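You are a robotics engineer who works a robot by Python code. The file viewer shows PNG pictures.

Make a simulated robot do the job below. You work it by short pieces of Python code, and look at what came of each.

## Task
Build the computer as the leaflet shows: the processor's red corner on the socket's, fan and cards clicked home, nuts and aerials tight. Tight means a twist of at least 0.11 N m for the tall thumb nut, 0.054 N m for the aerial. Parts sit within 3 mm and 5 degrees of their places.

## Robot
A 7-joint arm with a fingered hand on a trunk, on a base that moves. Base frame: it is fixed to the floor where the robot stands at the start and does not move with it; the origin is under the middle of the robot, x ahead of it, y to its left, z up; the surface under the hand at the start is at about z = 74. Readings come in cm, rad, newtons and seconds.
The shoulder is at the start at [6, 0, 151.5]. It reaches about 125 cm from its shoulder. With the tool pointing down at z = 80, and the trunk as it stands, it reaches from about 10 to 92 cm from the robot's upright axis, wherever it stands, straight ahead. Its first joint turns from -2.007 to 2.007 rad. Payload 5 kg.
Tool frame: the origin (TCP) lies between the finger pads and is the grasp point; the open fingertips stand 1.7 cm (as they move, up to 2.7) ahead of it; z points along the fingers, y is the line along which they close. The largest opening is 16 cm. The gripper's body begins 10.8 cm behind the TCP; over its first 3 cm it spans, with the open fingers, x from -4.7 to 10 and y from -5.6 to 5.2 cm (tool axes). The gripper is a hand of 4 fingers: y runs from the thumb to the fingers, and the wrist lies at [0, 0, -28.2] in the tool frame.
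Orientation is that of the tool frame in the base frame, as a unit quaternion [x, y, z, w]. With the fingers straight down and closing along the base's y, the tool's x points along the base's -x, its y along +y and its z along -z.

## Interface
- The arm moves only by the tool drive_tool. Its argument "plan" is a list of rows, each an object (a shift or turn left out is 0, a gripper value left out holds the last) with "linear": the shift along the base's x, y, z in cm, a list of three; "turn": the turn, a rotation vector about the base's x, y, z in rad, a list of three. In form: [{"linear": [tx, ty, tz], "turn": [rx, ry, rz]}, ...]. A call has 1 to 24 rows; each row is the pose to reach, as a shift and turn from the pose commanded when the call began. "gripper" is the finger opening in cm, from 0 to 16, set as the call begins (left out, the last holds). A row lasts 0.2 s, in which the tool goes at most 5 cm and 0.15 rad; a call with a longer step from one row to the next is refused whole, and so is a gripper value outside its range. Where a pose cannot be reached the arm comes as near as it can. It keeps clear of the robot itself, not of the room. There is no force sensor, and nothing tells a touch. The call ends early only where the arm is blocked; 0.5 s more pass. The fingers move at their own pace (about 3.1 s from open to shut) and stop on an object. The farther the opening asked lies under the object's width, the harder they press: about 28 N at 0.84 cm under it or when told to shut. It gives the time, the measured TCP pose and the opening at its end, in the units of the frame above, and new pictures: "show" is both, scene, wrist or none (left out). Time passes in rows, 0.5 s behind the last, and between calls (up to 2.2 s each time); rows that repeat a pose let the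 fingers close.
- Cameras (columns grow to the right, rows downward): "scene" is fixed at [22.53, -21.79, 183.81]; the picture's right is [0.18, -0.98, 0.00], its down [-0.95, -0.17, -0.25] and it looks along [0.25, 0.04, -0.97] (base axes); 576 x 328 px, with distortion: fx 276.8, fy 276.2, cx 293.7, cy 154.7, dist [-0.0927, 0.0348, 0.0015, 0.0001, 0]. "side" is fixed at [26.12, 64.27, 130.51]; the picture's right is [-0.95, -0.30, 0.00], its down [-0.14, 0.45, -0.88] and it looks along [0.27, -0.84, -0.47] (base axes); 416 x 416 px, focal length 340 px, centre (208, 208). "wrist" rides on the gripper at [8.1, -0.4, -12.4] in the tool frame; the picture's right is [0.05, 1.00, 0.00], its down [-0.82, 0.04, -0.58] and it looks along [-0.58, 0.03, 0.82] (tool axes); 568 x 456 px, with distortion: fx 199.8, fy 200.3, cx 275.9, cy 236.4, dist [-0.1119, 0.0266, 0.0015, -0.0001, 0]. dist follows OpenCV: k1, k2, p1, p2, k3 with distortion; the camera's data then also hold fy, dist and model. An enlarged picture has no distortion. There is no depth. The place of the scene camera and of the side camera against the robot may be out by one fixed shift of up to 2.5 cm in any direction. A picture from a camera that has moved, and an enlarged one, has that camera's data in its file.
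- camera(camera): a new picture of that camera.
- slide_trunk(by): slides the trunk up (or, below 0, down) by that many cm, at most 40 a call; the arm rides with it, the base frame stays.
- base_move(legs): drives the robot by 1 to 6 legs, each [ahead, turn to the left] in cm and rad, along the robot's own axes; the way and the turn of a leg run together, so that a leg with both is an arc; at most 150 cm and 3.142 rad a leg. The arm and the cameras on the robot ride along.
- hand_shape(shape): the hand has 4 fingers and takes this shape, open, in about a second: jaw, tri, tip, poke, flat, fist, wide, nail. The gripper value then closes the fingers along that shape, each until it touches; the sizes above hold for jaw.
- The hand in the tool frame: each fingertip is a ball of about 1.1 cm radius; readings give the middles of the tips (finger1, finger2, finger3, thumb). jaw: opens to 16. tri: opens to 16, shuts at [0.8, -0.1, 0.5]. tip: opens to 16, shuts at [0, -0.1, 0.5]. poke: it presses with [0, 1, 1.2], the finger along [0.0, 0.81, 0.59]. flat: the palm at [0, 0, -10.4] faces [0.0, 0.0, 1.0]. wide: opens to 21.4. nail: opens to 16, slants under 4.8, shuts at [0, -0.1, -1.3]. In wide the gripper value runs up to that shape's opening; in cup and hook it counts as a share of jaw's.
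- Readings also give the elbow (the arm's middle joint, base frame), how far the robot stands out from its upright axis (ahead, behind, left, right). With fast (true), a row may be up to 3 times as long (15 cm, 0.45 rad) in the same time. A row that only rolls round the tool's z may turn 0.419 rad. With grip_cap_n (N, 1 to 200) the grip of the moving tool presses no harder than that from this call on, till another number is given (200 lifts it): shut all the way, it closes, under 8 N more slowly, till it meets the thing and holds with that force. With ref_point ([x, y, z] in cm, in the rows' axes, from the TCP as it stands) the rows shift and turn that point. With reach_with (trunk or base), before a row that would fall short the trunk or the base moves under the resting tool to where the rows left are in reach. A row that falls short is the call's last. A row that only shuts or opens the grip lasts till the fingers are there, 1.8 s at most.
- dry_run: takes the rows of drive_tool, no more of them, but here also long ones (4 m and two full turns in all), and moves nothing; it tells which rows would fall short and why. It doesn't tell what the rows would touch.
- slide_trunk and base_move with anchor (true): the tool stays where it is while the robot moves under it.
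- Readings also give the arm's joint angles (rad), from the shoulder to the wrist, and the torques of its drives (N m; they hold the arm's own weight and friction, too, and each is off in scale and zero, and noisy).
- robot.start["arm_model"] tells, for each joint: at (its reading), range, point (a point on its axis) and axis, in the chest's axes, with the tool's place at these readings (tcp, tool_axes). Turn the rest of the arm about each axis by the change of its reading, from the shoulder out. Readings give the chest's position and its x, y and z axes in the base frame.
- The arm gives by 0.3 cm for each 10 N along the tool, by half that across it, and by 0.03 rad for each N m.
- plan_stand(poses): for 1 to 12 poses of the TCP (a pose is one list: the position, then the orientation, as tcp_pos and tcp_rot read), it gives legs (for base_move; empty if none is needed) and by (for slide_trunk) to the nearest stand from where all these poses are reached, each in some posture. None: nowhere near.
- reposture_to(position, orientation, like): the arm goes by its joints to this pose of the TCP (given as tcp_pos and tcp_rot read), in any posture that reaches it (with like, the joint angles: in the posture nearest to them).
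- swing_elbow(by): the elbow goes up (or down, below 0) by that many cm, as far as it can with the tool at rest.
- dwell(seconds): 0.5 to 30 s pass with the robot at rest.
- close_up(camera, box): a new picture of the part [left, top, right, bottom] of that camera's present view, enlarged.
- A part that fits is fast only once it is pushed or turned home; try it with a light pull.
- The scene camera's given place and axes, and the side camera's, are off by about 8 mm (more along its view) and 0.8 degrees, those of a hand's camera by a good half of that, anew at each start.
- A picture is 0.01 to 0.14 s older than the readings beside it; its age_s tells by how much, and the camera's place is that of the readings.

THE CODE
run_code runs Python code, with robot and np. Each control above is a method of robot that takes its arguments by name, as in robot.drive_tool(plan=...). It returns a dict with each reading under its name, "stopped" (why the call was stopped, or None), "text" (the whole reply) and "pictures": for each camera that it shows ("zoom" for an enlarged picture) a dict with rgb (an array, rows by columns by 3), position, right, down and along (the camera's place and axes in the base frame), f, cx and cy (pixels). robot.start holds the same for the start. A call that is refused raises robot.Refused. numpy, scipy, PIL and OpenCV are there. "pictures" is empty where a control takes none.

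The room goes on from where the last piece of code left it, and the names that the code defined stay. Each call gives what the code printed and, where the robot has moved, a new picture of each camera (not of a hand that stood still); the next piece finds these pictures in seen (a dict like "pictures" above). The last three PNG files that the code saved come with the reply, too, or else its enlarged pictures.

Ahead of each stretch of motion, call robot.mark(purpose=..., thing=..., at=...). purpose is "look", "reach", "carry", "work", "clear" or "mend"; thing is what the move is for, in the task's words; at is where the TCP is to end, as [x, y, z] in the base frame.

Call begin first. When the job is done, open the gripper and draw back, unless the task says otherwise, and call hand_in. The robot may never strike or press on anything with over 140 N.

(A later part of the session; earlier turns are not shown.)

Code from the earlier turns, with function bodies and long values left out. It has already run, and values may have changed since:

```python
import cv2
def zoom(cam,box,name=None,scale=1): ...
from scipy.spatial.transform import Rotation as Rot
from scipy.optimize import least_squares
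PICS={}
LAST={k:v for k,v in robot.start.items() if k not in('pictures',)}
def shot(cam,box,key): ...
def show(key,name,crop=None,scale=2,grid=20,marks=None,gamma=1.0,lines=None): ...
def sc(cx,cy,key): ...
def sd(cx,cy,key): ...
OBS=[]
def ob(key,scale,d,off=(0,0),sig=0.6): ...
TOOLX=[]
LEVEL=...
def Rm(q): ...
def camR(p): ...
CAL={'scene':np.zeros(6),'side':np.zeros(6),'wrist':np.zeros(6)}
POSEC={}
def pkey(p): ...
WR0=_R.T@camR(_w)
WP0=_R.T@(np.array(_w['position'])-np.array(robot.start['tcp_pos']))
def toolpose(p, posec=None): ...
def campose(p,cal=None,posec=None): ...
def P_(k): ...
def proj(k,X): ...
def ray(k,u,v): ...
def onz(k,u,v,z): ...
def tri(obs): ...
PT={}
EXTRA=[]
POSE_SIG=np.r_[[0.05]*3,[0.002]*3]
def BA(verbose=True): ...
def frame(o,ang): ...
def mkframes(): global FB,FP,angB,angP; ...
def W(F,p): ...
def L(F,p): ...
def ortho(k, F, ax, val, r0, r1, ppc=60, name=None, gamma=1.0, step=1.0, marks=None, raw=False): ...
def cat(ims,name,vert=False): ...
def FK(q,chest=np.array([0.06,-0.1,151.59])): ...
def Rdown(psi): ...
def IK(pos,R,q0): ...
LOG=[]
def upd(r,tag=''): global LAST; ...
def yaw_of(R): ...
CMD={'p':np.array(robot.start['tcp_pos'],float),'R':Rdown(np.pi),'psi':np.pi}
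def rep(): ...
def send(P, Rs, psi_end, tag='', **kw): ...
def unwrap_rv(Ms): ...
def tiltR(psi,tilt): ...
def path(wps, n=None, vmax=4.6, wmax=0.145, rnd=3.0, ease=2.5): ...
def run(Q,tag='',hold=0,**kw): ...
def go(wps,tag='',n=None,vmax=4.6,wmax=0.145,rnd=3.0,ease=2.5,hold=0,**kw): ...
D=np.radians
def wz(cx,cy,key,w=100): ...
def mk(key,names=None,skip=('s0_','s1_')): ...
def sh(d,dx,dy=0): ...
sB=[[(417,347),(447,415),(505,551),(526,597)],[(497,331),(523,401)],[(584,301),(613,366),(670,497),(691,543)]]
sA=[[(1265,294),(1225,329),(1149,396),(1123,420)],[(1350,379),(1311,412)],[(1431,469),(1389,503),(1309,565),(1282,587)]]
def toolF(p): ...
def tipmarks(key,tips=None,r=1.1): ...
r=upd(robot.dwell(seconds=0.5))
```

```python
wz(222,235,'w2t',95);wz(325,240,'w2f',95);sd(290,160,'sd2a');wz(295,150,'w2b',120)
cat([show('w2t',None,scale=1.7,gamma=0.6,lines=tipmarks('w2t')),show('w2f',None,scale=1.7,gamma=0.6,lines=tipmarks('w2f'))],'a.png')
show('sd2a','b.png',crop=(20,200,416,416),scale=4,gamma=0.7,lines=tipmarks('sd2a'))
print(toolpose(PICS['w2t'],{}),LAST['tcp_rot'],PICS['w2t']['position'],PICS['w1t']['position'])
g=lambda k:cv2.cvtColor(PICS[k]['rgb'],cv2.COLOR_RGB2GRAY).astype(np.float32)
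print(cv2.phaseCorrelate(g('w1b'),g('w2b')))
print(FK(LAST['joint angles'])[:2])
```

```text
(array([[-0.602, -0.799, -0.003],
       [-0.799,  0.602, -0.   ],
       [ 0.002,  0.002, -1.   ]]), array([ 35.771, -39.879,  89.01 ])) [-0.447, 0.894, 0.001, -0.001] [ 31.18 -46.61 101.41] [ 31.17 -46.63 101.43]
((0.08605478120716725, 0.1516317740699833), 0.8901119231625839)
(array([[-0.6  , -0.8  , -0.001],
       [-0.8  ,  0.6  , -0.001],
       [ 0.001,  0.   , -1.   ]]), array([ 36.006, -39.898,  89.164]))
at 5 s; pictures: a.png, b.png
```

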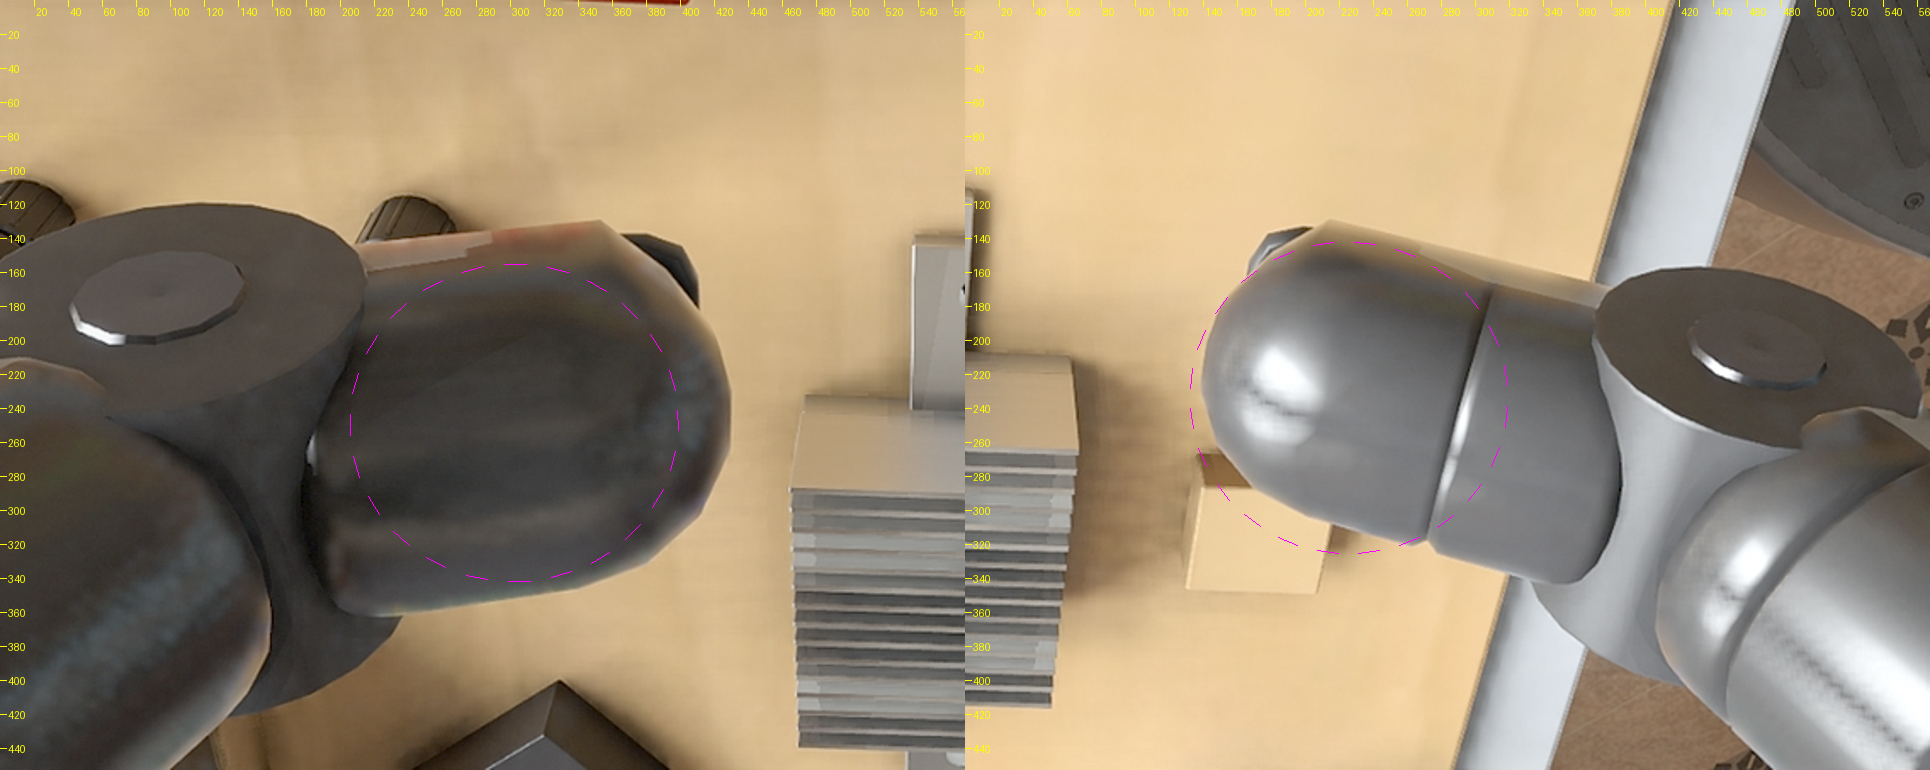

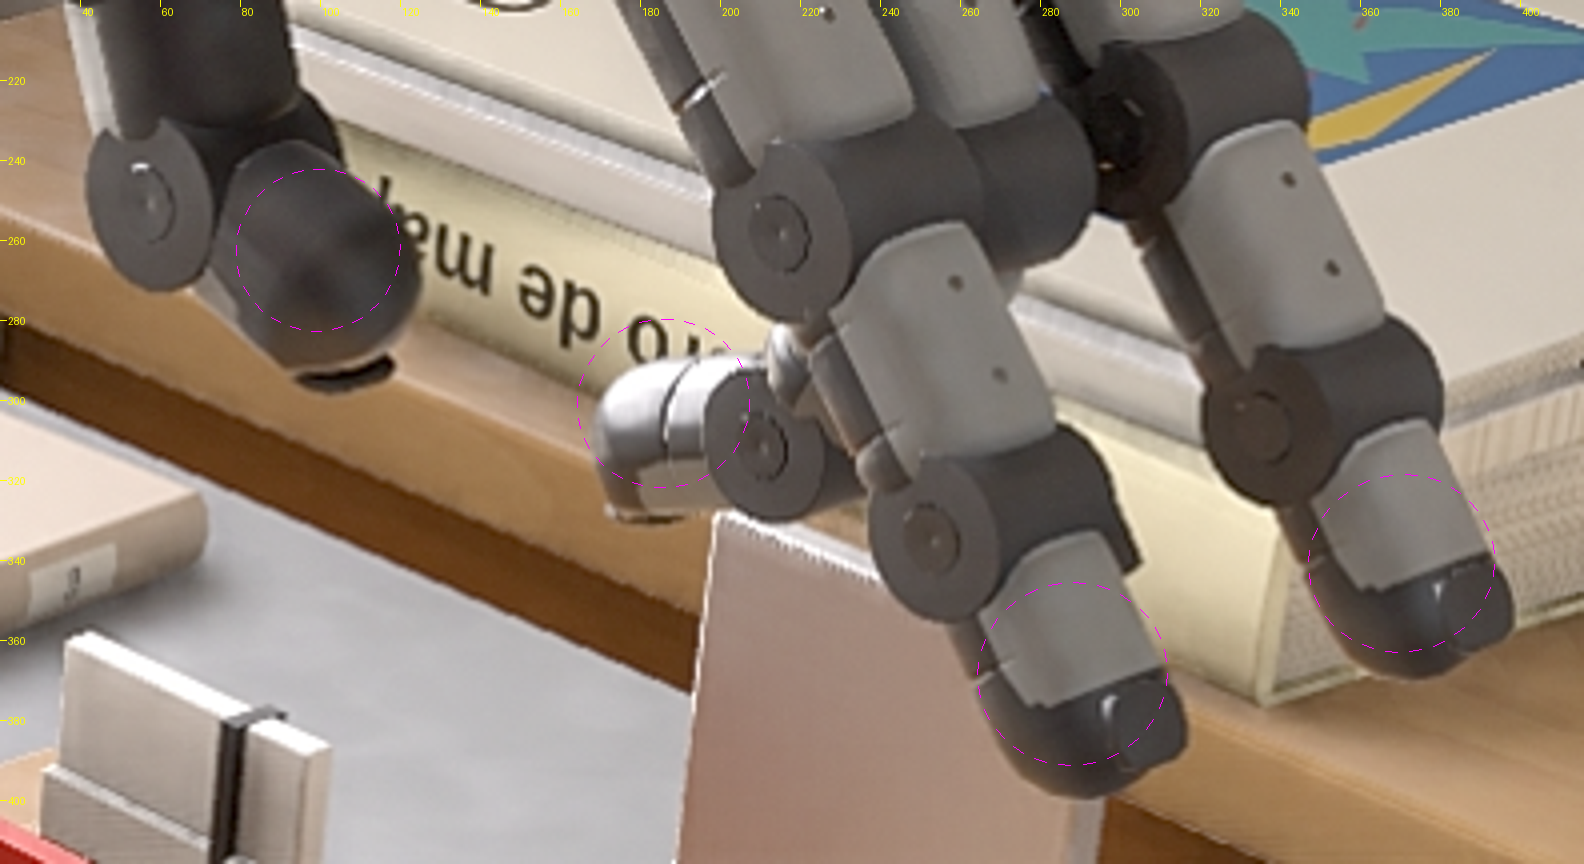

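```python
STOPS={}
def regstop(sid,wp,last,cmd):
    R=camR(wp)@WR0.T; t=np.array(wp['position'])-R@WP0
    STOPS[sid]=dict(R=R,t=t,read=np.array(last['tcp_pos']),Rread=Rm(last['tcp_rot']),cmd=cmd,tips=np.array(last['fingertips']),q=last['joint angles'])
regstop(0,PICS['w0a'],robot.start,np.array(robot.start['tcp_pos']))
regstop(1,PICS['w2t'],LAST,CMD['p'].copy())
for k,p in PICS.items(): p['stop']=0 if p['tcp_pos'][2]>100 else 1
SID=1;POSEC.clear()
def pkey(p): return p['stop']
def toolpose(p,posec=None):
    posec=POSEC if posec is None else posec
    s=STOPS[p['stop']];R,t=s['R'],s['t'];c=posec.get(p['stop'])
    if c is not None: R=Rot.from_rotvec(c[3:]).as_matrix()@R; t=t+c[:3]
    return R,t
DIRTY=False
def upd(r,tag=''):
    global LAST,DIRTY
    LAST={k:v for k,v in r.items() if k!='pictures'};DIRTY=True
    LOG.append((tag,LAST,CMD['p'].copy(),CMD['R'].copy()))
    return r
def shot(cam,box,key):
    global DIRTY,SID
    r=robot.close_up(camera=cam,box=[float(b) for b in box])
    p=dict(r['pictures']['zoom']); p['cam']=cam; p['box']=box
    if DIRTY:
        wp=p if cam=='wrist' else robot.camera(camera='wrist')['pictures']['wrist']
        SID+=1;regstop(SID,wp,LAST,CMD['p'].copy());DIRTY=False
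    p['stop']=SID;PICS[key]=p
    return p
def BA(verbose=True):
    names=sorted({o[1] for o in OBS}); tx={t[0] for t in TOOLX if t[2]==2}
    names=[n for n in names if n in tx or len({(PICS[o[0]]['cam'],pkey(PICS[o[0]]) if PICS[o[0]]['cam']=='wrist' else 0) for o in OBS if o[1]==n})>1]
    idx={n:i for i,n in enumerate(names)}
    obs=[o for o in OBS if o[1] in idx]
    X0=np.array([PT[n] if n in PT else tri([(o[0],o[2],o[3]) for o in obs if o[1]==n]) for n in names])
    pk=sorted({pkey(PICS[o[0]]) for o in obs if PICS[o[0]]['cam']=='wrist'}|{pkey(PICS[t[1]]) for t in TOOLX})
    keys=sorted({o[0] for o in obs})
    grp={k:(np.array([idx[o[1]] for o in obs if o[0]==k]),np.array([o[2:4] for o in obs if o[0]==k]),np.array([o[4] for o in obs if o[0]==k])) for k in keys}
    def un(x):
        cal={'scene':x[0:6],'side':x[6:12],'wrist':x[12:18]}
        pc={k:x[18+6*i:24+6*i] for i,k in enumerate(pk)}
        return cal,pc,x[18+6*len(pk):].reshape(-1,3)
    def res(x,det=False):
        cal,pc,X=un(x);r=[];Dd={};cc={}
        for k in keys:
            p=PICS[k];ck=(p['cam'],p['stop'] if p['cam']=='wrist' else 0)
            if ck not in cc: cc[ck]=campose(p,cal,pc)
            R,t=cc[ck];i,uv,s=grp[k]
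            y=(X[i]-t)@R; e=np.stack([p['cx']+p['f']*y[:,0]/y[:,2],p['cy']+p['f']*y[:,1]/y[:,2]],-1)-uv
            Dd[k]=(i,e); r.append((e/s[:,None]).ravel())
        if det: return Dd
        for c in('scene','side'): r.append(cal[c]/np.r_[[1.5]*3,[0.012]*3])
        r.append(cal['wrist']/np.r_[[0.4]*3,[0.007]*3])
        for k in pk: r.append(pc[k]/POSE_SIG)
        for g in LEVEL:
            z=np.array([X[idx[n],2] for n in g if n in idx])
            if len(z)>1: r.append((z-z.mean())/0.02)
        tp={k:toolpose({'stop':k},pc) for k in pk}
        r.append([(((X[idx[n]]-tp[PICS[k]['stop']][1])@tp[PICS[k]['stop']][0])[ax]-val)/s for n,k,ax,val,s in TOOLX])
        for f in EXTRA: r.append(f(cal,pc,lambda n:X[idx[n]]))
        return np.concatenate(r)
    x0=np.r_[CAL['scene'],CAL['side'],CAL['wrist'],np.concatenate([POSEC.get(k,np.zeros(6)) for k in pk]),X0.ravel()]
    s=least_squares(res,x0,loss='soft_l1',f_scale=2,x_scale='jac',max_nfev=15)
    cal,pc,X=un(s.x)
    CAL.update({k:v.copy() for k,v in cal.items()});POSEC.update({k:v.copy() for k,v in pc.items()})
    PT.update({n:X[i].copy() for n,i in idx.items()})
    if verbose:
        cov=np.linalg.pinv(s.jac.T@s.jac);sd_=np.sqrt(np.diag(cov))
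        for j,k in enumerate(cal): print(k,np.round(cal[k],4),'+-',np.round(sd_[6*j:6*j+6],4))
        for k in pk: print('stop',k,'corr',np.round(pc[k][:3],3),np.round(pc[k][3:]*1000,1),'true-read',np.round(STOPS[k]['t']+pc[k][:3]-STOPS[k]['read'],3),'true-cmd',np.round(STOPS[k]['t']+pc[k][:3]-STOPS[k]['cmd'],3))
        Dd=res(s.x,True)
        for k,(i,e) in Dd.items():
            bad=[(names[a],np.round(b,1)) for a,b in zip(i,e) if np.abs(b).max()>2]
            if bad: print(k,len(i),'rms %.2f'%np.sqrt((e**2).mean()),bad)
ob('sd2a',4,dict(s1_tf3=(1083,712),s1_tf1=(1415,595),s1_tth=(322,277)),off=(20,200),sig=1.5)
ob('w2t',1.7,dict(s1_tth=(544,412)),sig=5); ob('w2f',1.7,dict(s1_tf2=(1360-965,385)),sig=5)
R,t=toolpose(PICS['w2t'])
for n,i in dict(s1_tf1=0,s1_tf2=1,s1_tf3=2,s1_tth=3).items():
    PT[n]=t+R@np.array(LAST['fingertips'][i])
    for ax in range(3): TOOLX.append((n,'w2t',ax,LAST['fingertips'][i][ax],[0.05,0.15,0.1][ax]))
BA();mkframes()
print(np.degrees(angB),np.degrees(angP),FB[0],FP[0],PT['pcb_FL'],PT['brd_FL'])
R,t=toolpose(PICS['w2t'])
for n in ['s1_tf1','s1_tf2','s1_tf3','s1_tth']: print(n,(PT[n]-t)@R)
for n in sorted(PT):
    if n[:3] in('cpu','ihs'): print(n,L(FP,PT[n]))
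```

```text
scene [ 0.427  0.743  0.518  0.005  0.015 -0.002] +- [0.147 0.179 0.269 0.001 0.002 0.003]
side [ 0.408  0.358  0.681  0.01  -0.004 -0.002] +- [0.346 0.326 0.182 0.001 0.003 0.002]
wrist [ 0.149  0.032 -0.314 -0.005 -0.     0.   ] +- [0.045 0.076 0.083 0.002 0.002 0.003]
stop 0 corr [-0.009  0.041  0.003] [ 0.3 -1.7 -0.1] true-read [-0.009  0.041  0.003] true-cmd [-0.009  0.041  0.003]
stop 1 corr [ 0.008 -0.043 -0.004] [-0.6 -0.3  0.9] true-read [-0.121 -0.012  0.026] true-cmd [ 0.118 -0.205  0.006]
sc0c 10 rms 0.60 [('gpu_tr', array([-0. ,  2.1]))]
w2t 1 rms 1.65 [('s1_tth', array([-1. , -2.1]))]
-133.76339273758117 -126.85388674642506 [69.692 -0.382  0.   ] [ 44.797 -34.125   0.   ] [70.19  15.967 75.983] [45.394 -8.537 74.792]
s1_tf1 [ 3.01  12.528 -1.496]
s1_tf2 [ 0.009  3.072 -1.27 ]
s1_tf3 [-2.937 12.401 -1.442]
s1_tth [-0.019 -3.353 -1.396]
cpuA [ 7.654 -2.284 75.076]
cpuB [11.384 -2.182 75.081]
cpuC [11.496 -5.87  75.076]
cpuD [ 7.791 -6.035 75.155]
ihsA [ 8.017 -2.603 75.5  ]
ihsB [11.066 -2.545 75.558]
ihsC [11.16  -5.542 75.497]
ihsD [ 8.123 -5.648 75.514]
at 5 s; pictures: none, as the robot has not moved
```

```python
def onplaneT(k,u,v,ax,val):
    R,t=toolpose(P_(k));o,d=ray(k,u,v);o=(o-t)@R;d=d@R;return o+d*(val-o[ax])/d[ax]
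def onplaneF(F,k,u,v,ax,val):
    o,d=ray(k,u,v);o=L(F,o);d=d@F[1];return o+d*(val-o[ax])/d[ax]
R,t=toolpose(PICS['w2t'])
def sym(kw,uw,ks,us):
    f=lambda x:np.r_[(proj(kw,t+R@x)-uw)/4,proj(ks,t+R@(x*[-1,1,1]))-us]
    s=least_squares(f,[1,0,-2.]);return s.x,s.fun
print('thumb IP',sym('w2t',np.array([158,292])/1.7,'sd2a',np.array([152,202])/4+[20,200]))
print('f2 DIP',sym('w2f',np.array([1757-965,347])/1.7,'sd2a',np.array([768,450])/4+[20,200]))
for z in(-0.2,0,0.1): print('nails',z,onplaneT('w2t',699/1.7,285/1.7,2,z),onplaneT('w2f',(1248-965)/1.7,272/1.7,2,z))
for x in (0,-0.5): print('nail side',onplaneT('sd2a',395/4+20,370/4+200,0,x),onplaneT('sd2a',345/4+20,392/4+200,0,x),onplaneT('sd2a',606/4+20,515/4+200,0,x),onplaneT('sd2a',650/4+20,523/4+200,0,x))
for y in(0.9,-1.7): print('cam',[onplaneT('sd0i',(u-1152)/2,v/2,1,y) for u,v in[(1885,203),(1846,178),(1951,131),(1912,95)]])
```

```text
thumb IP (array([ 1.26 , -5.548, -2.064]), array([ 0.215,  0.252, -0.43 ,  0.043]))
f2 DIP (array([ 0.979,  5.454, -2.018]), array([-0.003, -0.01 ,  0.009, -0.007]))
nails -0.2 [ 0.315 -2.388 -0.2  ] [ 0.218  2.367 -0.2  ]
nails 0 [ 0.187 -2.421  0.   ] [0.088 2.41  0.   ]
nails 0.1 [ 0.123 -2.438  0.1  ] [0.024 2.431 0.1  ]
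nail side [ 0.    -1.943 -0.474] [ 0.    -2.819  0.133] [0.    2.036 0.292] [0.    2.801 0.144]
nail side [-0.5   -1.479 -0.743] [-0.5   -2.349 -0.139] [-0.5    2.474  0.018] [-0.5    3.234 -0.129]
cam [array([  8.812,   0.9  , -12.787]), array([  7.664,   0.9  , -13.411]), array([ 10.223,   0.9  , -14.744]), array([  9.038,   0.9  , -15.647])]
cam [array([  8.918,  -1.7  , -12.478]), array([  7.746,  -1.7  , -13.114]), array([ 10.357,  -1.7  , -14.473]), array([  9.149,  -1.7  , -15.395])]
at 5 s; pictures: none, as the robot has not moved
```

```python
OFF=np.array([0.118,-0.205,0.0])
psi=angP+2*np.pi+D(1.85)
tg=W(FP,[9.85,-4.08,76.3])
go([(tg-OFF+[0,0,5],psi),(tg-OFF,psi)],'cpu pre',vmax=2.5,hold=1)
wz(275,225,'w3a',130); sd(277,210,'sd3a'); wz(275,225,'w3w',400)
show('w3a','a.png',scale=2.2,marks=mk('w3a'),lines=tipmarks('w3a'));show('sd3a','b.png',scale=2.4,marks=mk('sd3a',('cpu','ihs')));show('w3w','c.png',scale=2.2,marks=mk('w3w'))
```

```text
7 rows
t 6.3 stop None tcp [35.59, -39.28, 76.23] err [ 0.083  0.074 -0.07 ] rot err [ 0.007 -0.001  0.003] psi 235.0 gap 3.86
  tips [[3.01, 12.5, -1.51], [0.02, 3.02, -1.23], [-2.93, 12.4, -1.5], [0.01, -3.34, -1.39]] 
  q [1.203, 1.536, 0.269, 1.754, -2.054, 0.302, -1.651] tau [-1.27, -44.66, 10.66, 4.5, 0.07, -0.04, -0.15] chest [-0.01, -0.21, 151.32]
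at 6 s; pictures: scene, wrist, side, a.png, b.png, c.png
```

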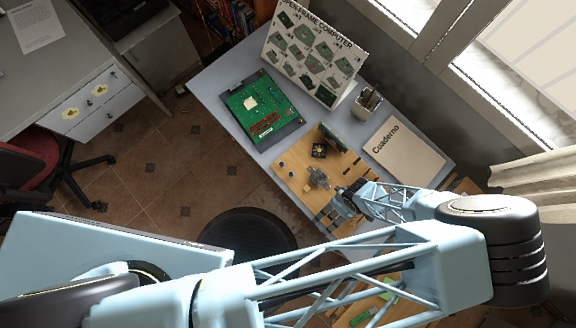

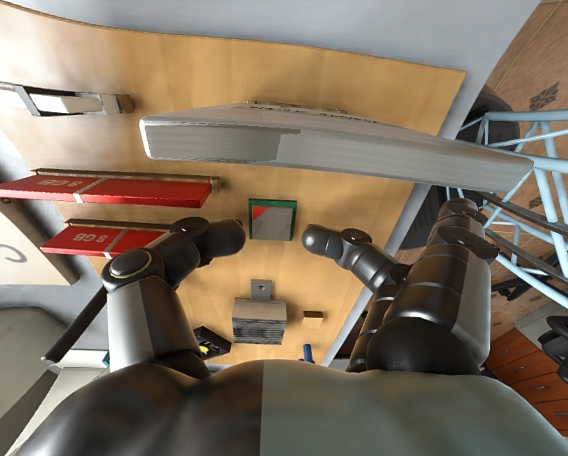

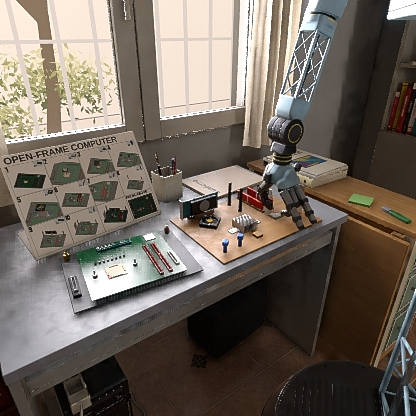

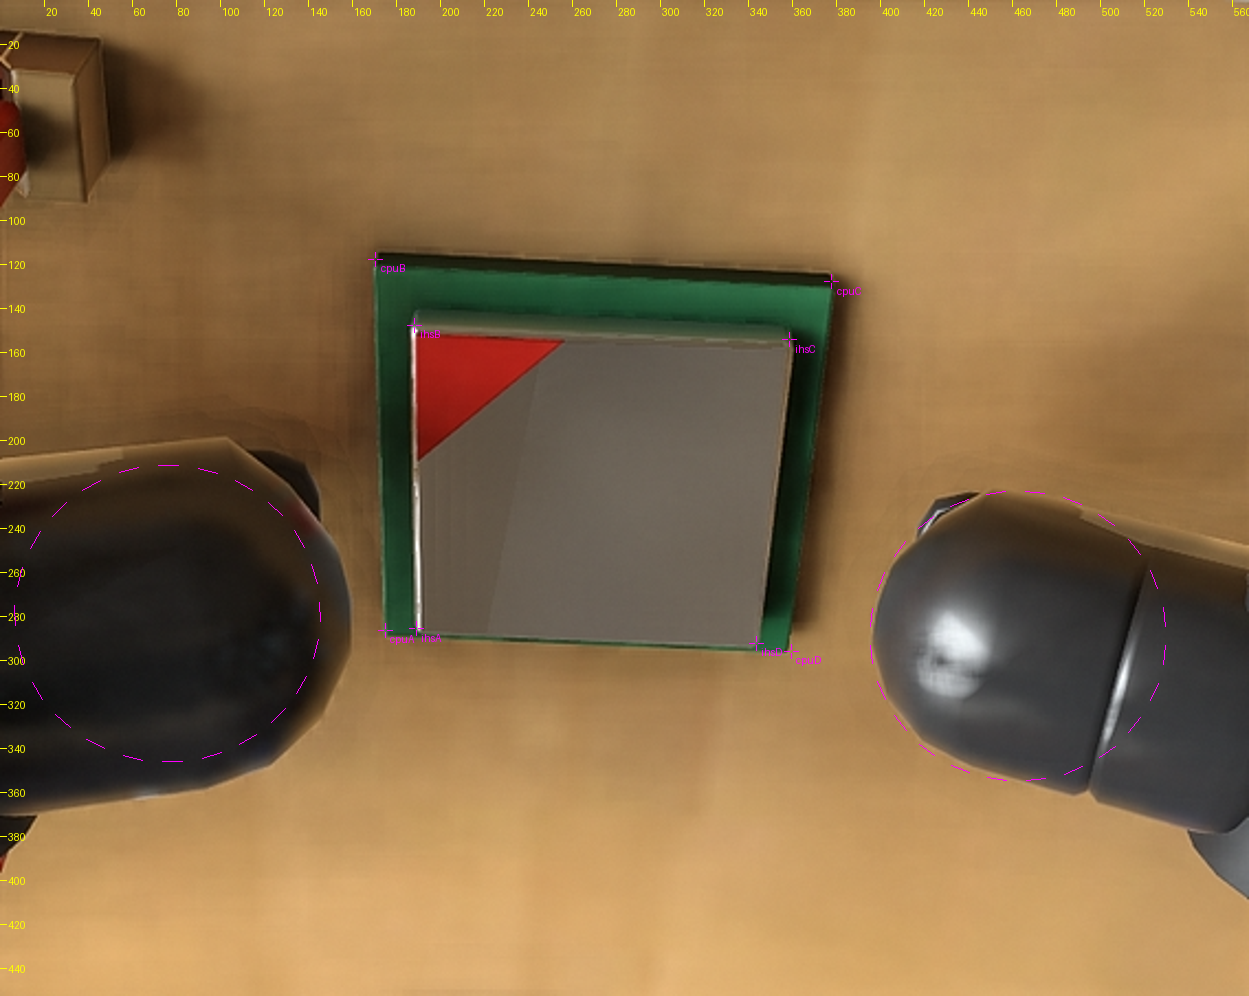

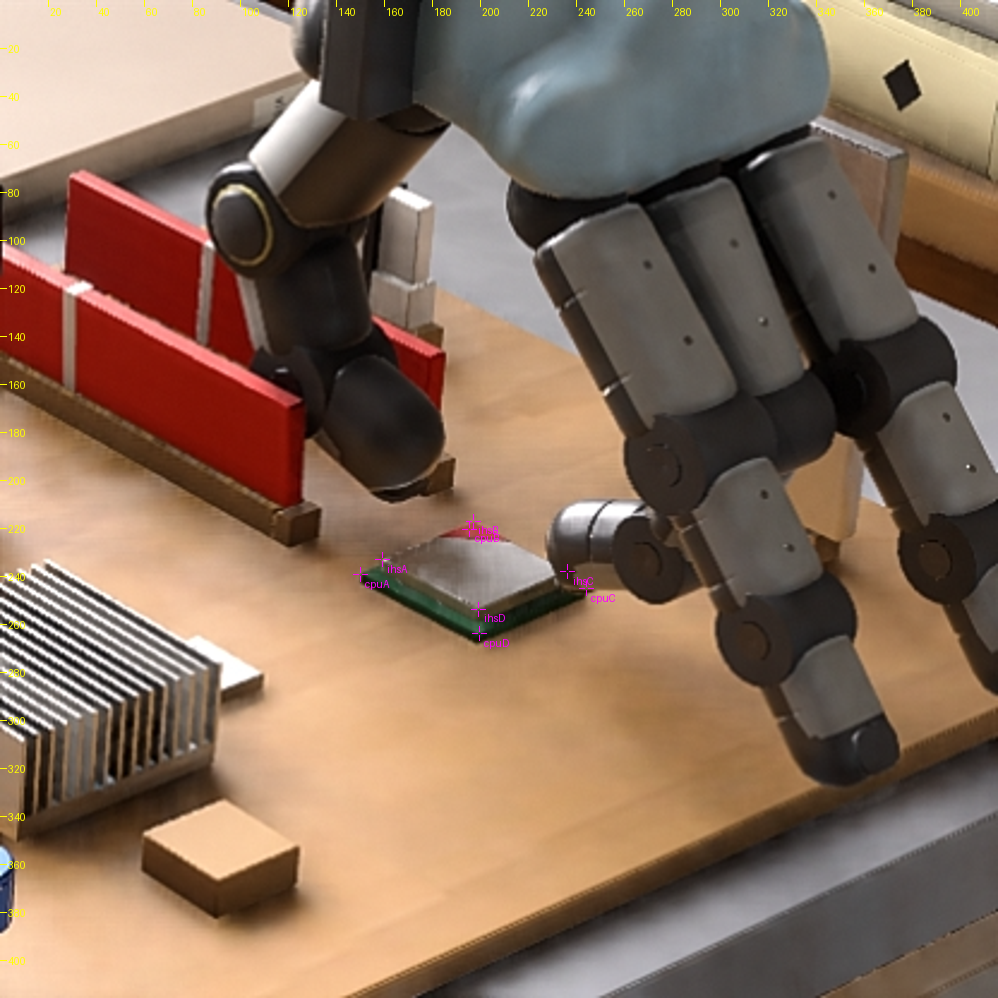

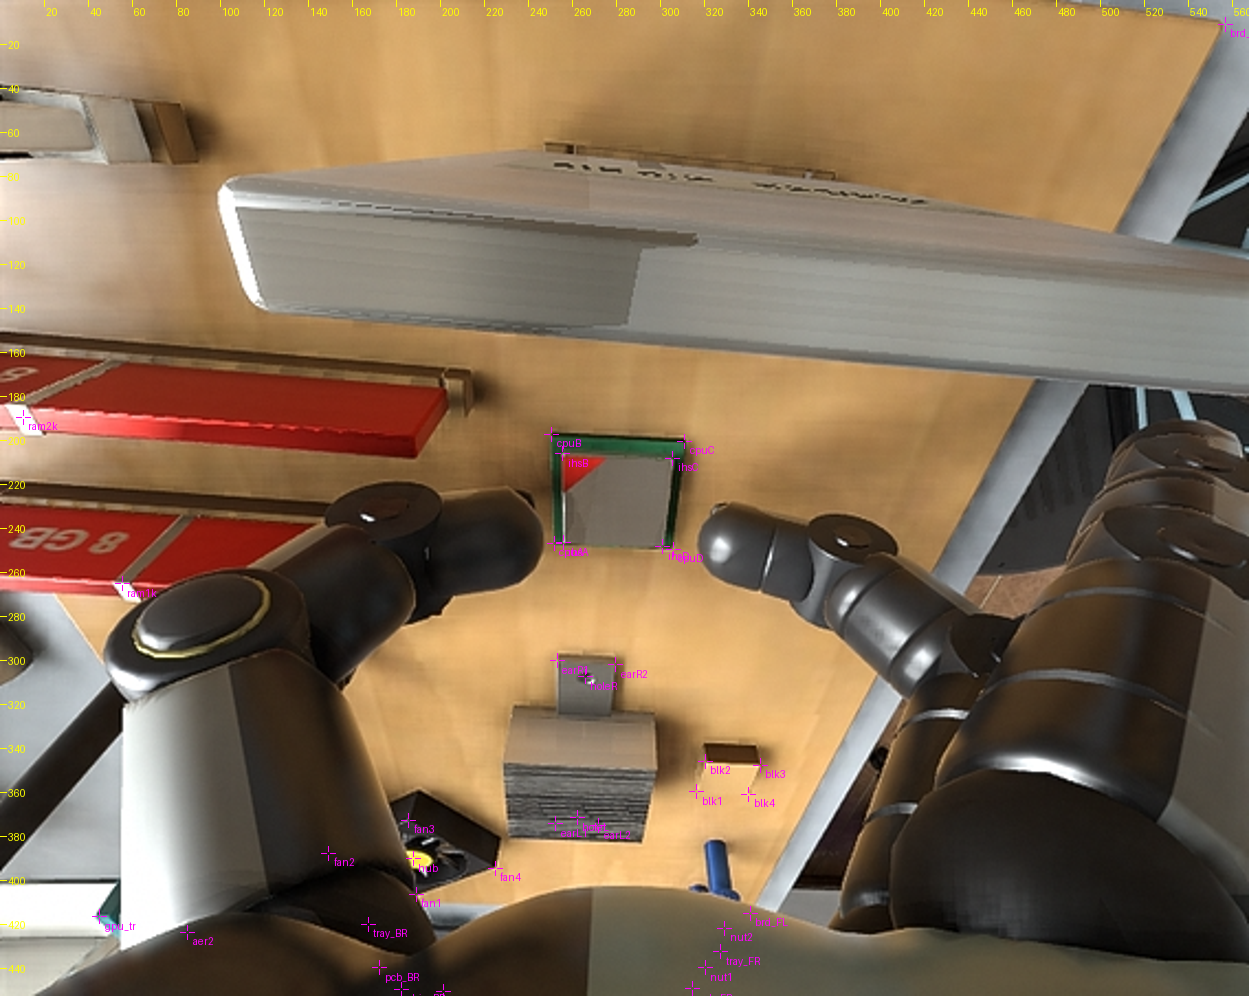

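```python
ob('w3a',2.2,dict(cpuB=(375,266),cpuC=(833,288),cpuD=(790,653),cpuA=(385,635),ihsB=(411,329),ihsC=(792,346),ihsD=(761,645),ihsA=(415,631)),sig=1.2)
ob('w3w',2.2,dict(brd_FR=(1222,22),ram2k=(25,420),ram1k=(128,590),holeR=(586,679),earR1=(559,658),earR2=(616,660),blk2=(706,762),blk3=(759,764),fan4=(499,868),fan3=(411,822)),sig=0.8)
BA();mkframes()
R,t=toolpose(PICS['w3a']);print('tcp in P',L(FP,t),Rot.from_matrix(R@CMD['R'].T).as_rotvec())
c=np.mean([PT[n] for n in('ihsA','ihsB','ihsC','ihsD')],0);print('ihs',L(FP,c),(c-t)@R, 'pcb top',np.mean([PT[n][2] for n in('cpuA','cpuB','cpuC','cpuD')]),PT['brd_FR'])
print(onplaneT('sd3a',397/2.4,501/2.4,0,0),onplaneT('sd3a',397/2.4,501/2.4,0,-0.3))
print(FK(LAST['joint angles'],np.array(LAST['chest position']))[1],t)
```

```text
scene [ 0.404  0.789  0.556  0.005  0.015 -0.003] +- [0.144 0.171 0.234 0.001 0.002 0.003]
side [ 0.39   0.429  0.686  0.01  -0.004 -0.002] +- [0.331 0.263 0.172 0.001 0.003 0.001]
wrist [ 0.16   0.046 -0.318 -0.005 -0.001  0.001] +- [0.042 0.071 0.078 0.002 0.002 0.003]
stop 0 corr [-0.005  0.039  0.   ] [ 0.1 -1.5  1.1] true-read [-0.005  0.039  0.   ] true-cmd [-0.005  0.039  0.   ]
stop 1 corr [ 0.017 -0.02  -0.007] [-1.1 -0.3  2. ] true-read [-0.113  0.011  0.023] true-cmd [ 0.127 -0.183  0.003]
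stop 2 corr [-0.012 -0.018  0.005] [ 0.8  0.1 -2.8] true-read [-0.079 -0.072  0.075] true-cmd [0.004 0.002 0.005]
sc0c 10 rms 0.59 [('gpu_tr', array([-0. ,  2.1]))]
tcp in P [ 9.773 -4.292 76.305] [ 0.006 -0.002 -0.002]
ihs [ 9.593 -4.095 75.512] [-0.169 -0.204  0.794] pcb top 75.10401035858341 [ 20.389 -41.874  74.786]
[ 0.    -2.948  0.295] [-0.3   -2.686  0.091]
[ 35.575 -39.523  76.179] [ 35.511 -39.352  76.305]
at 6 s; pictures: none, as the robot has not moved
```

```python
def rel(F,d): return CMD['p']+F[1]@np.array(d,float)
go([(rel(FP,[0,0.2,-1.02]),None)],'cpu down',n=3)
def grip(w,cap=None,n=1,tag='grip'):
    kw=dict(gripper=w)
    if cap is not None: kw['grip_cap_n']=cap
    out=send([CMD['p'].copy()]*n,[CMD['R']]*n,CMD['psi'],tag,**kw);rep();return out
grip(0,5)
wz(275,235,'w4a',130); sd(277,212,'sd4a')
show('w4a','a.png',scale=2.2,marks=mk('w4a'),lines=tipmarks('w4a'));show('sd4a','b.png',crop=(100,120,300,280),scale=5,marks=mk('sd4a',('cpu','ihs')))
R,t=toolpose(PICS['w4a']);print(L(FP,t))
```

```text
3 rows
t 7.3 stop None tcp [35.64, -39.59, 75.2] err [-0.027 -0.116 -0.08 ] rot err [ 0.004 -0.003  0.003] psi 235.0 gap 3.86
  tips [[3.01, 12.5, -1.51], [0.02, 3.02, -1.23], [-2.93, 12.4, -1.5], [0.01, -3.34, -1.39]] 
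  q [1.194, 1.553, 0.264, 1.731, -2.051, 0.293, -1.653] tau [-1.68, -44.6, 11.2, 3.36, -0.03, -0.08, -0.03] chest [-0.02, -0.2, 151.32]
t 9.0 stop None tcp [35.64, -39.56, 75.19] err [-0.027 -0.086 -0.09 ] rot err [ 0.004 -0.003  0.003] psi 235.0 gap 2.13
  tips [[3.04, 11.29, -0.5], [0.0, 2.03, -1.06], [-2.99, 11.3, -0.56], [0.01, -2.64, -1.37]] 
  q [1.196, 1.553, 0.264, 1.731, -2.053, 0.295, -1.653] tau [-1.99, -44.21, 9.51, 4.13, 0.06, -0.07, -0.1] chest [-0.02, -0.2, 151.32]
[ 9.797 -3.88  75.395]
at 9 s; pictures: scene, wrist, side, a.png, b.png
```

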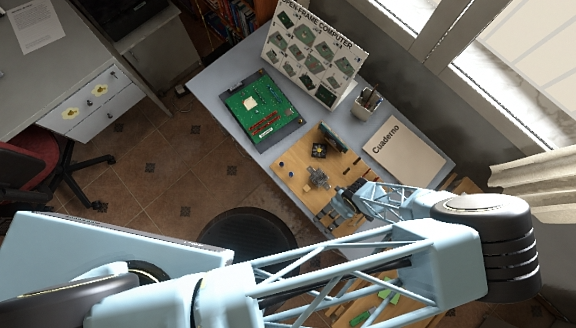

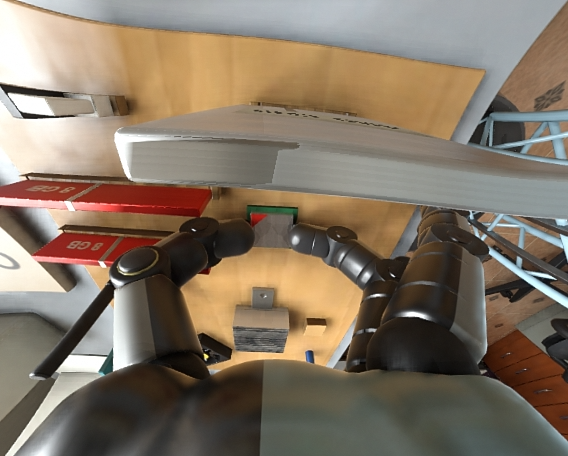

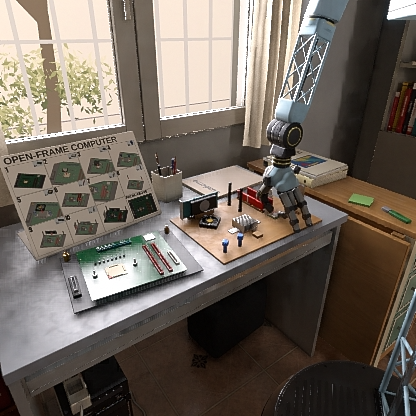

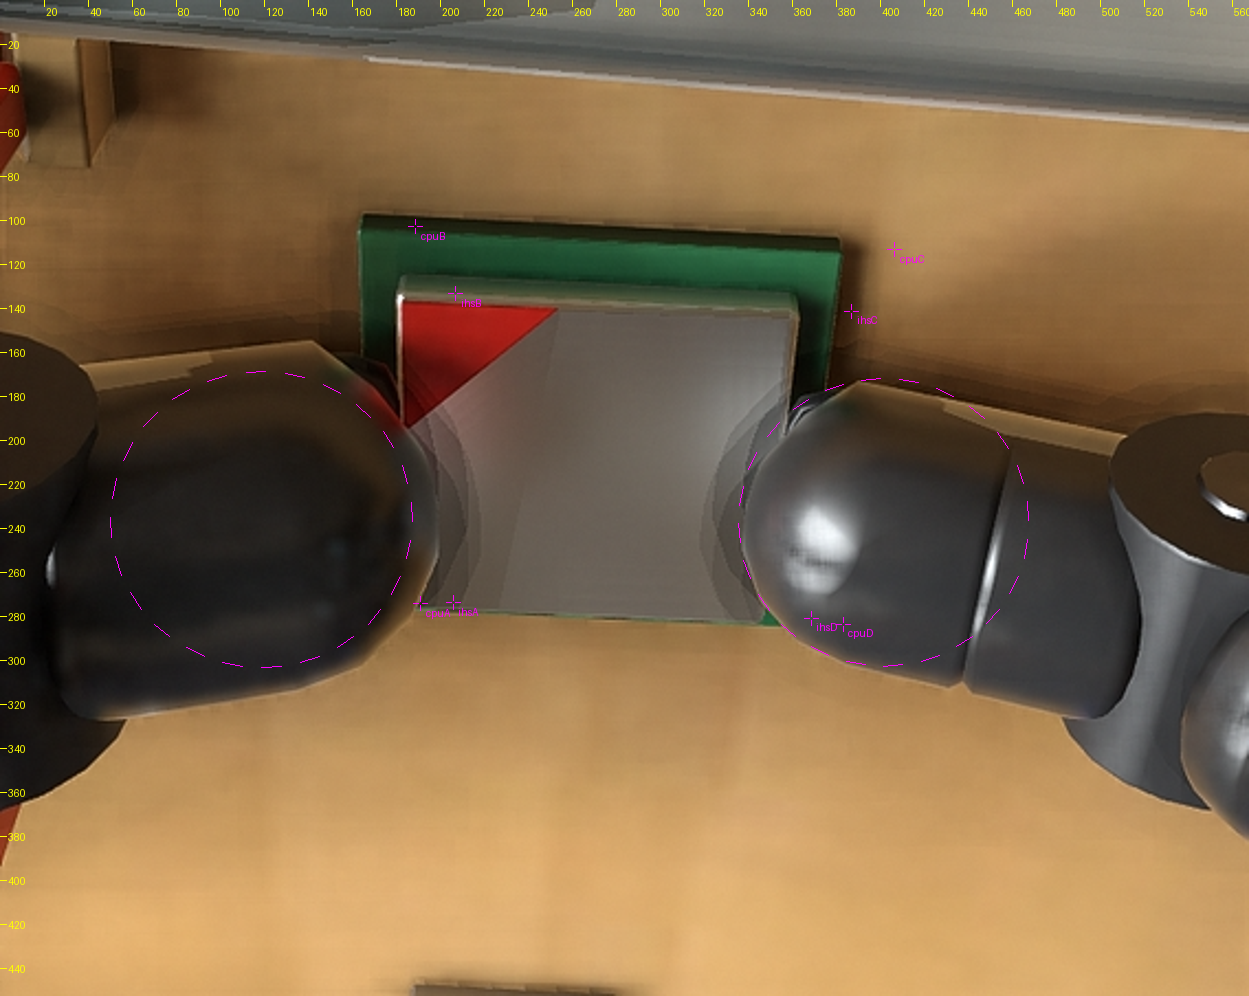

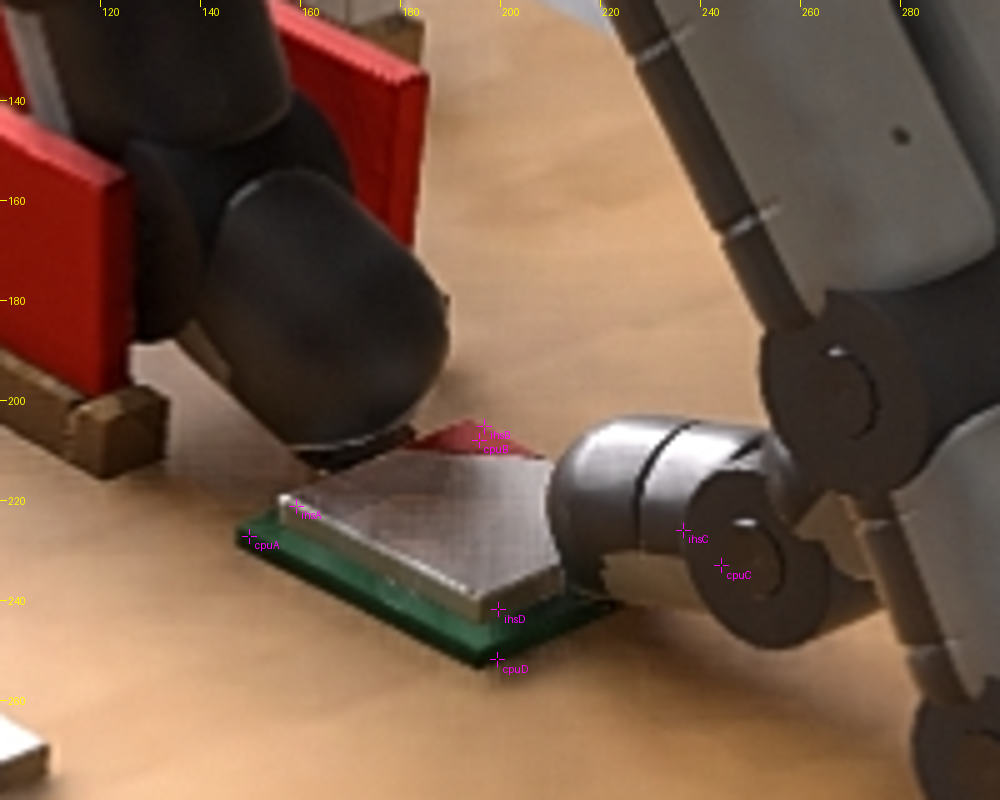

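```python
socket=lambda z:W(FB,[*SOCK,z])
SOCK=np.mean([L(FB,PT[n]) for n in('sock_FL','sock_FR','sock_BL','sock_BR')],0);ZSOCK=SOCK[2];SOCK=SOCK[:2];print(SOCK,ZSOCK)
robot.mark(purpose='carry',thing='processor',at=list(socket(ZSOCK+0.5)))
Q=np.array([np.r_[CMD['p']+[0,0,z],CMD['psi'],0,0,0] for z in(0.5,1.3,2.1,3.3,5.0,6.5,7.3)])
run(Q,'lift cpu')
wz(275,235,'w5a',130); sd(280,190,'sd5a')
show('w5a','a.png',scale=2.2);show('sd5a','b.png',crop=(90,120,290,280),scale=5)
```

```text
[-4.481 -2.998] 76.25143006928974
t 10.9 stop None tcp [35.74, -39.33, 82.46] err [ 0.073  0.144 -0.12 ] rot err [-0.002 -0.001  0.002] psi 235.0 gap 2.13
  tips [[2.99, 10.2, 0.07], [0.0, 2.03, -1.06], [-2.98, 10.06, 0.21], [0.01, -2.64, -1.37]] 
  q [1.213, 1.417, 0.286, 1.869, -2.021, 0.316, -1.66] tau [-0.41, -44.37, 9.2, 3.28, 0.07, -0.16, -0.26] chest [0.04, -0.06, 151.53]
at 11 s; pictures: scene, wrist, side, a.png, b.png
```

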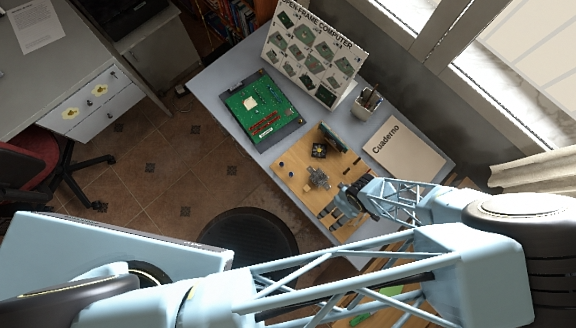

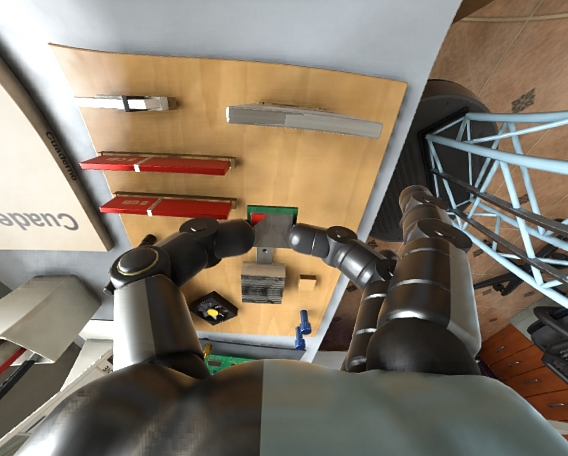

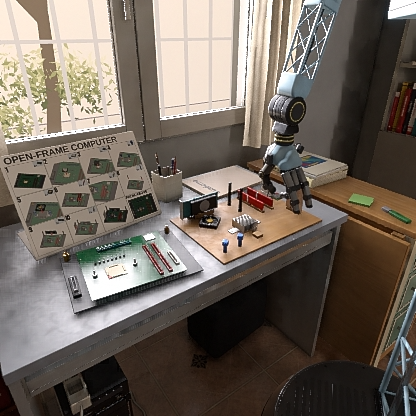

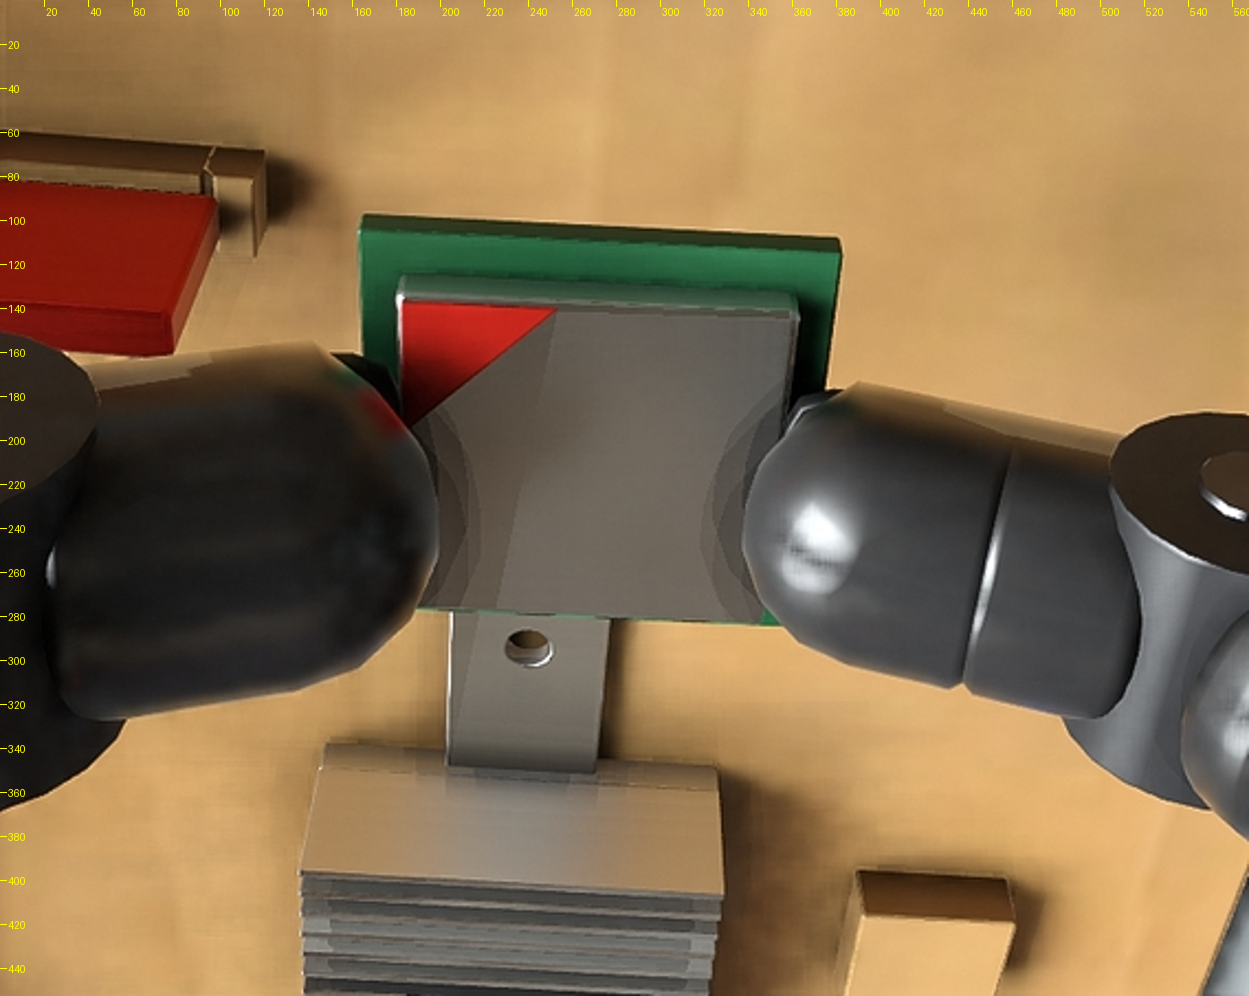

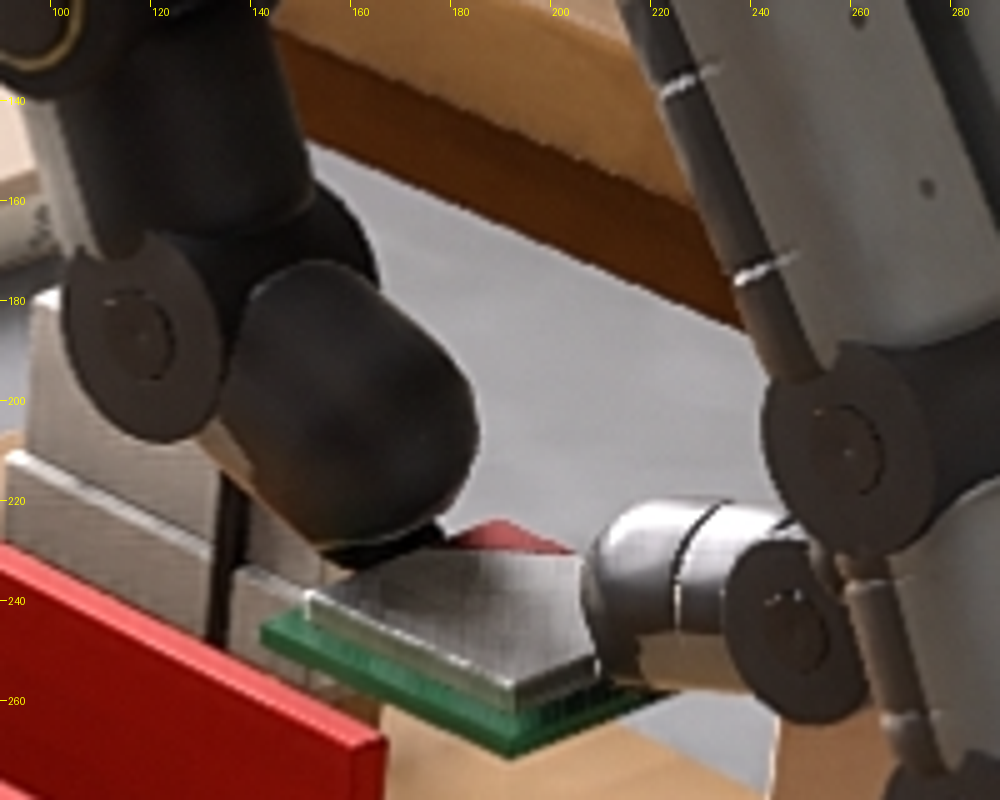

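```python
shot('side',[255,150,325,220],'sd5b')
show('sd5b','a.png',scale=2.4,lines=tipmarks('sd5b'))
def fitbody(obs,x0,frameF=None,fix=None):
    # obs: (key,(u,v),local point); pose in the tool frame of each picture (frameF None) or in frameF
    def res(x):
        R=Rot.from_rotvec(x[3:]).as_matrix();r=[]
        for k,uv,pl in obs:
            F=toolF(k) if frameF is None else frameF
            r.append(proj(k,W(F,x[:3]+R@np.array(pl,float)))-np.array(uv))
        if fix is not None: r.append((x-np.array(x0))/np.array(fix))
        return np.concatenate(r)
    s=least_squares(res,np.array(x0,float));return s.x,s.fun
a,b=1.865,1.525
o=[('w5a',np.array(uv)/2.2,pl) for uv,pl in [((360,229),(a,-a,0.42)),((843,254),(a,a,0.42)),((398,297),(b,-b,0)),((800,315),(b,b,0)),((765,622),(-b,b,0))]]
x,f=fitbody(o,[0,0,0,0,0,0],fix=[10,10,10,.02,.02,1]);print(x,f)
print(onplaneT('w5a',398/2.2,297/2.2,2,x[2]))
```

```text
[-0.255 -0.197 -0.146 -0.01   0.012 -0.005] [-0.086  0.18   0.404 -1.005  0.588  0.163 -0.482  0.261 -0.476  0.442 -0.026 -0.02  -0.015 -0.482  0.596 -0.005]
[ 1.263 -1.74  -0.146]
at 11 s; pictures: a.png
```

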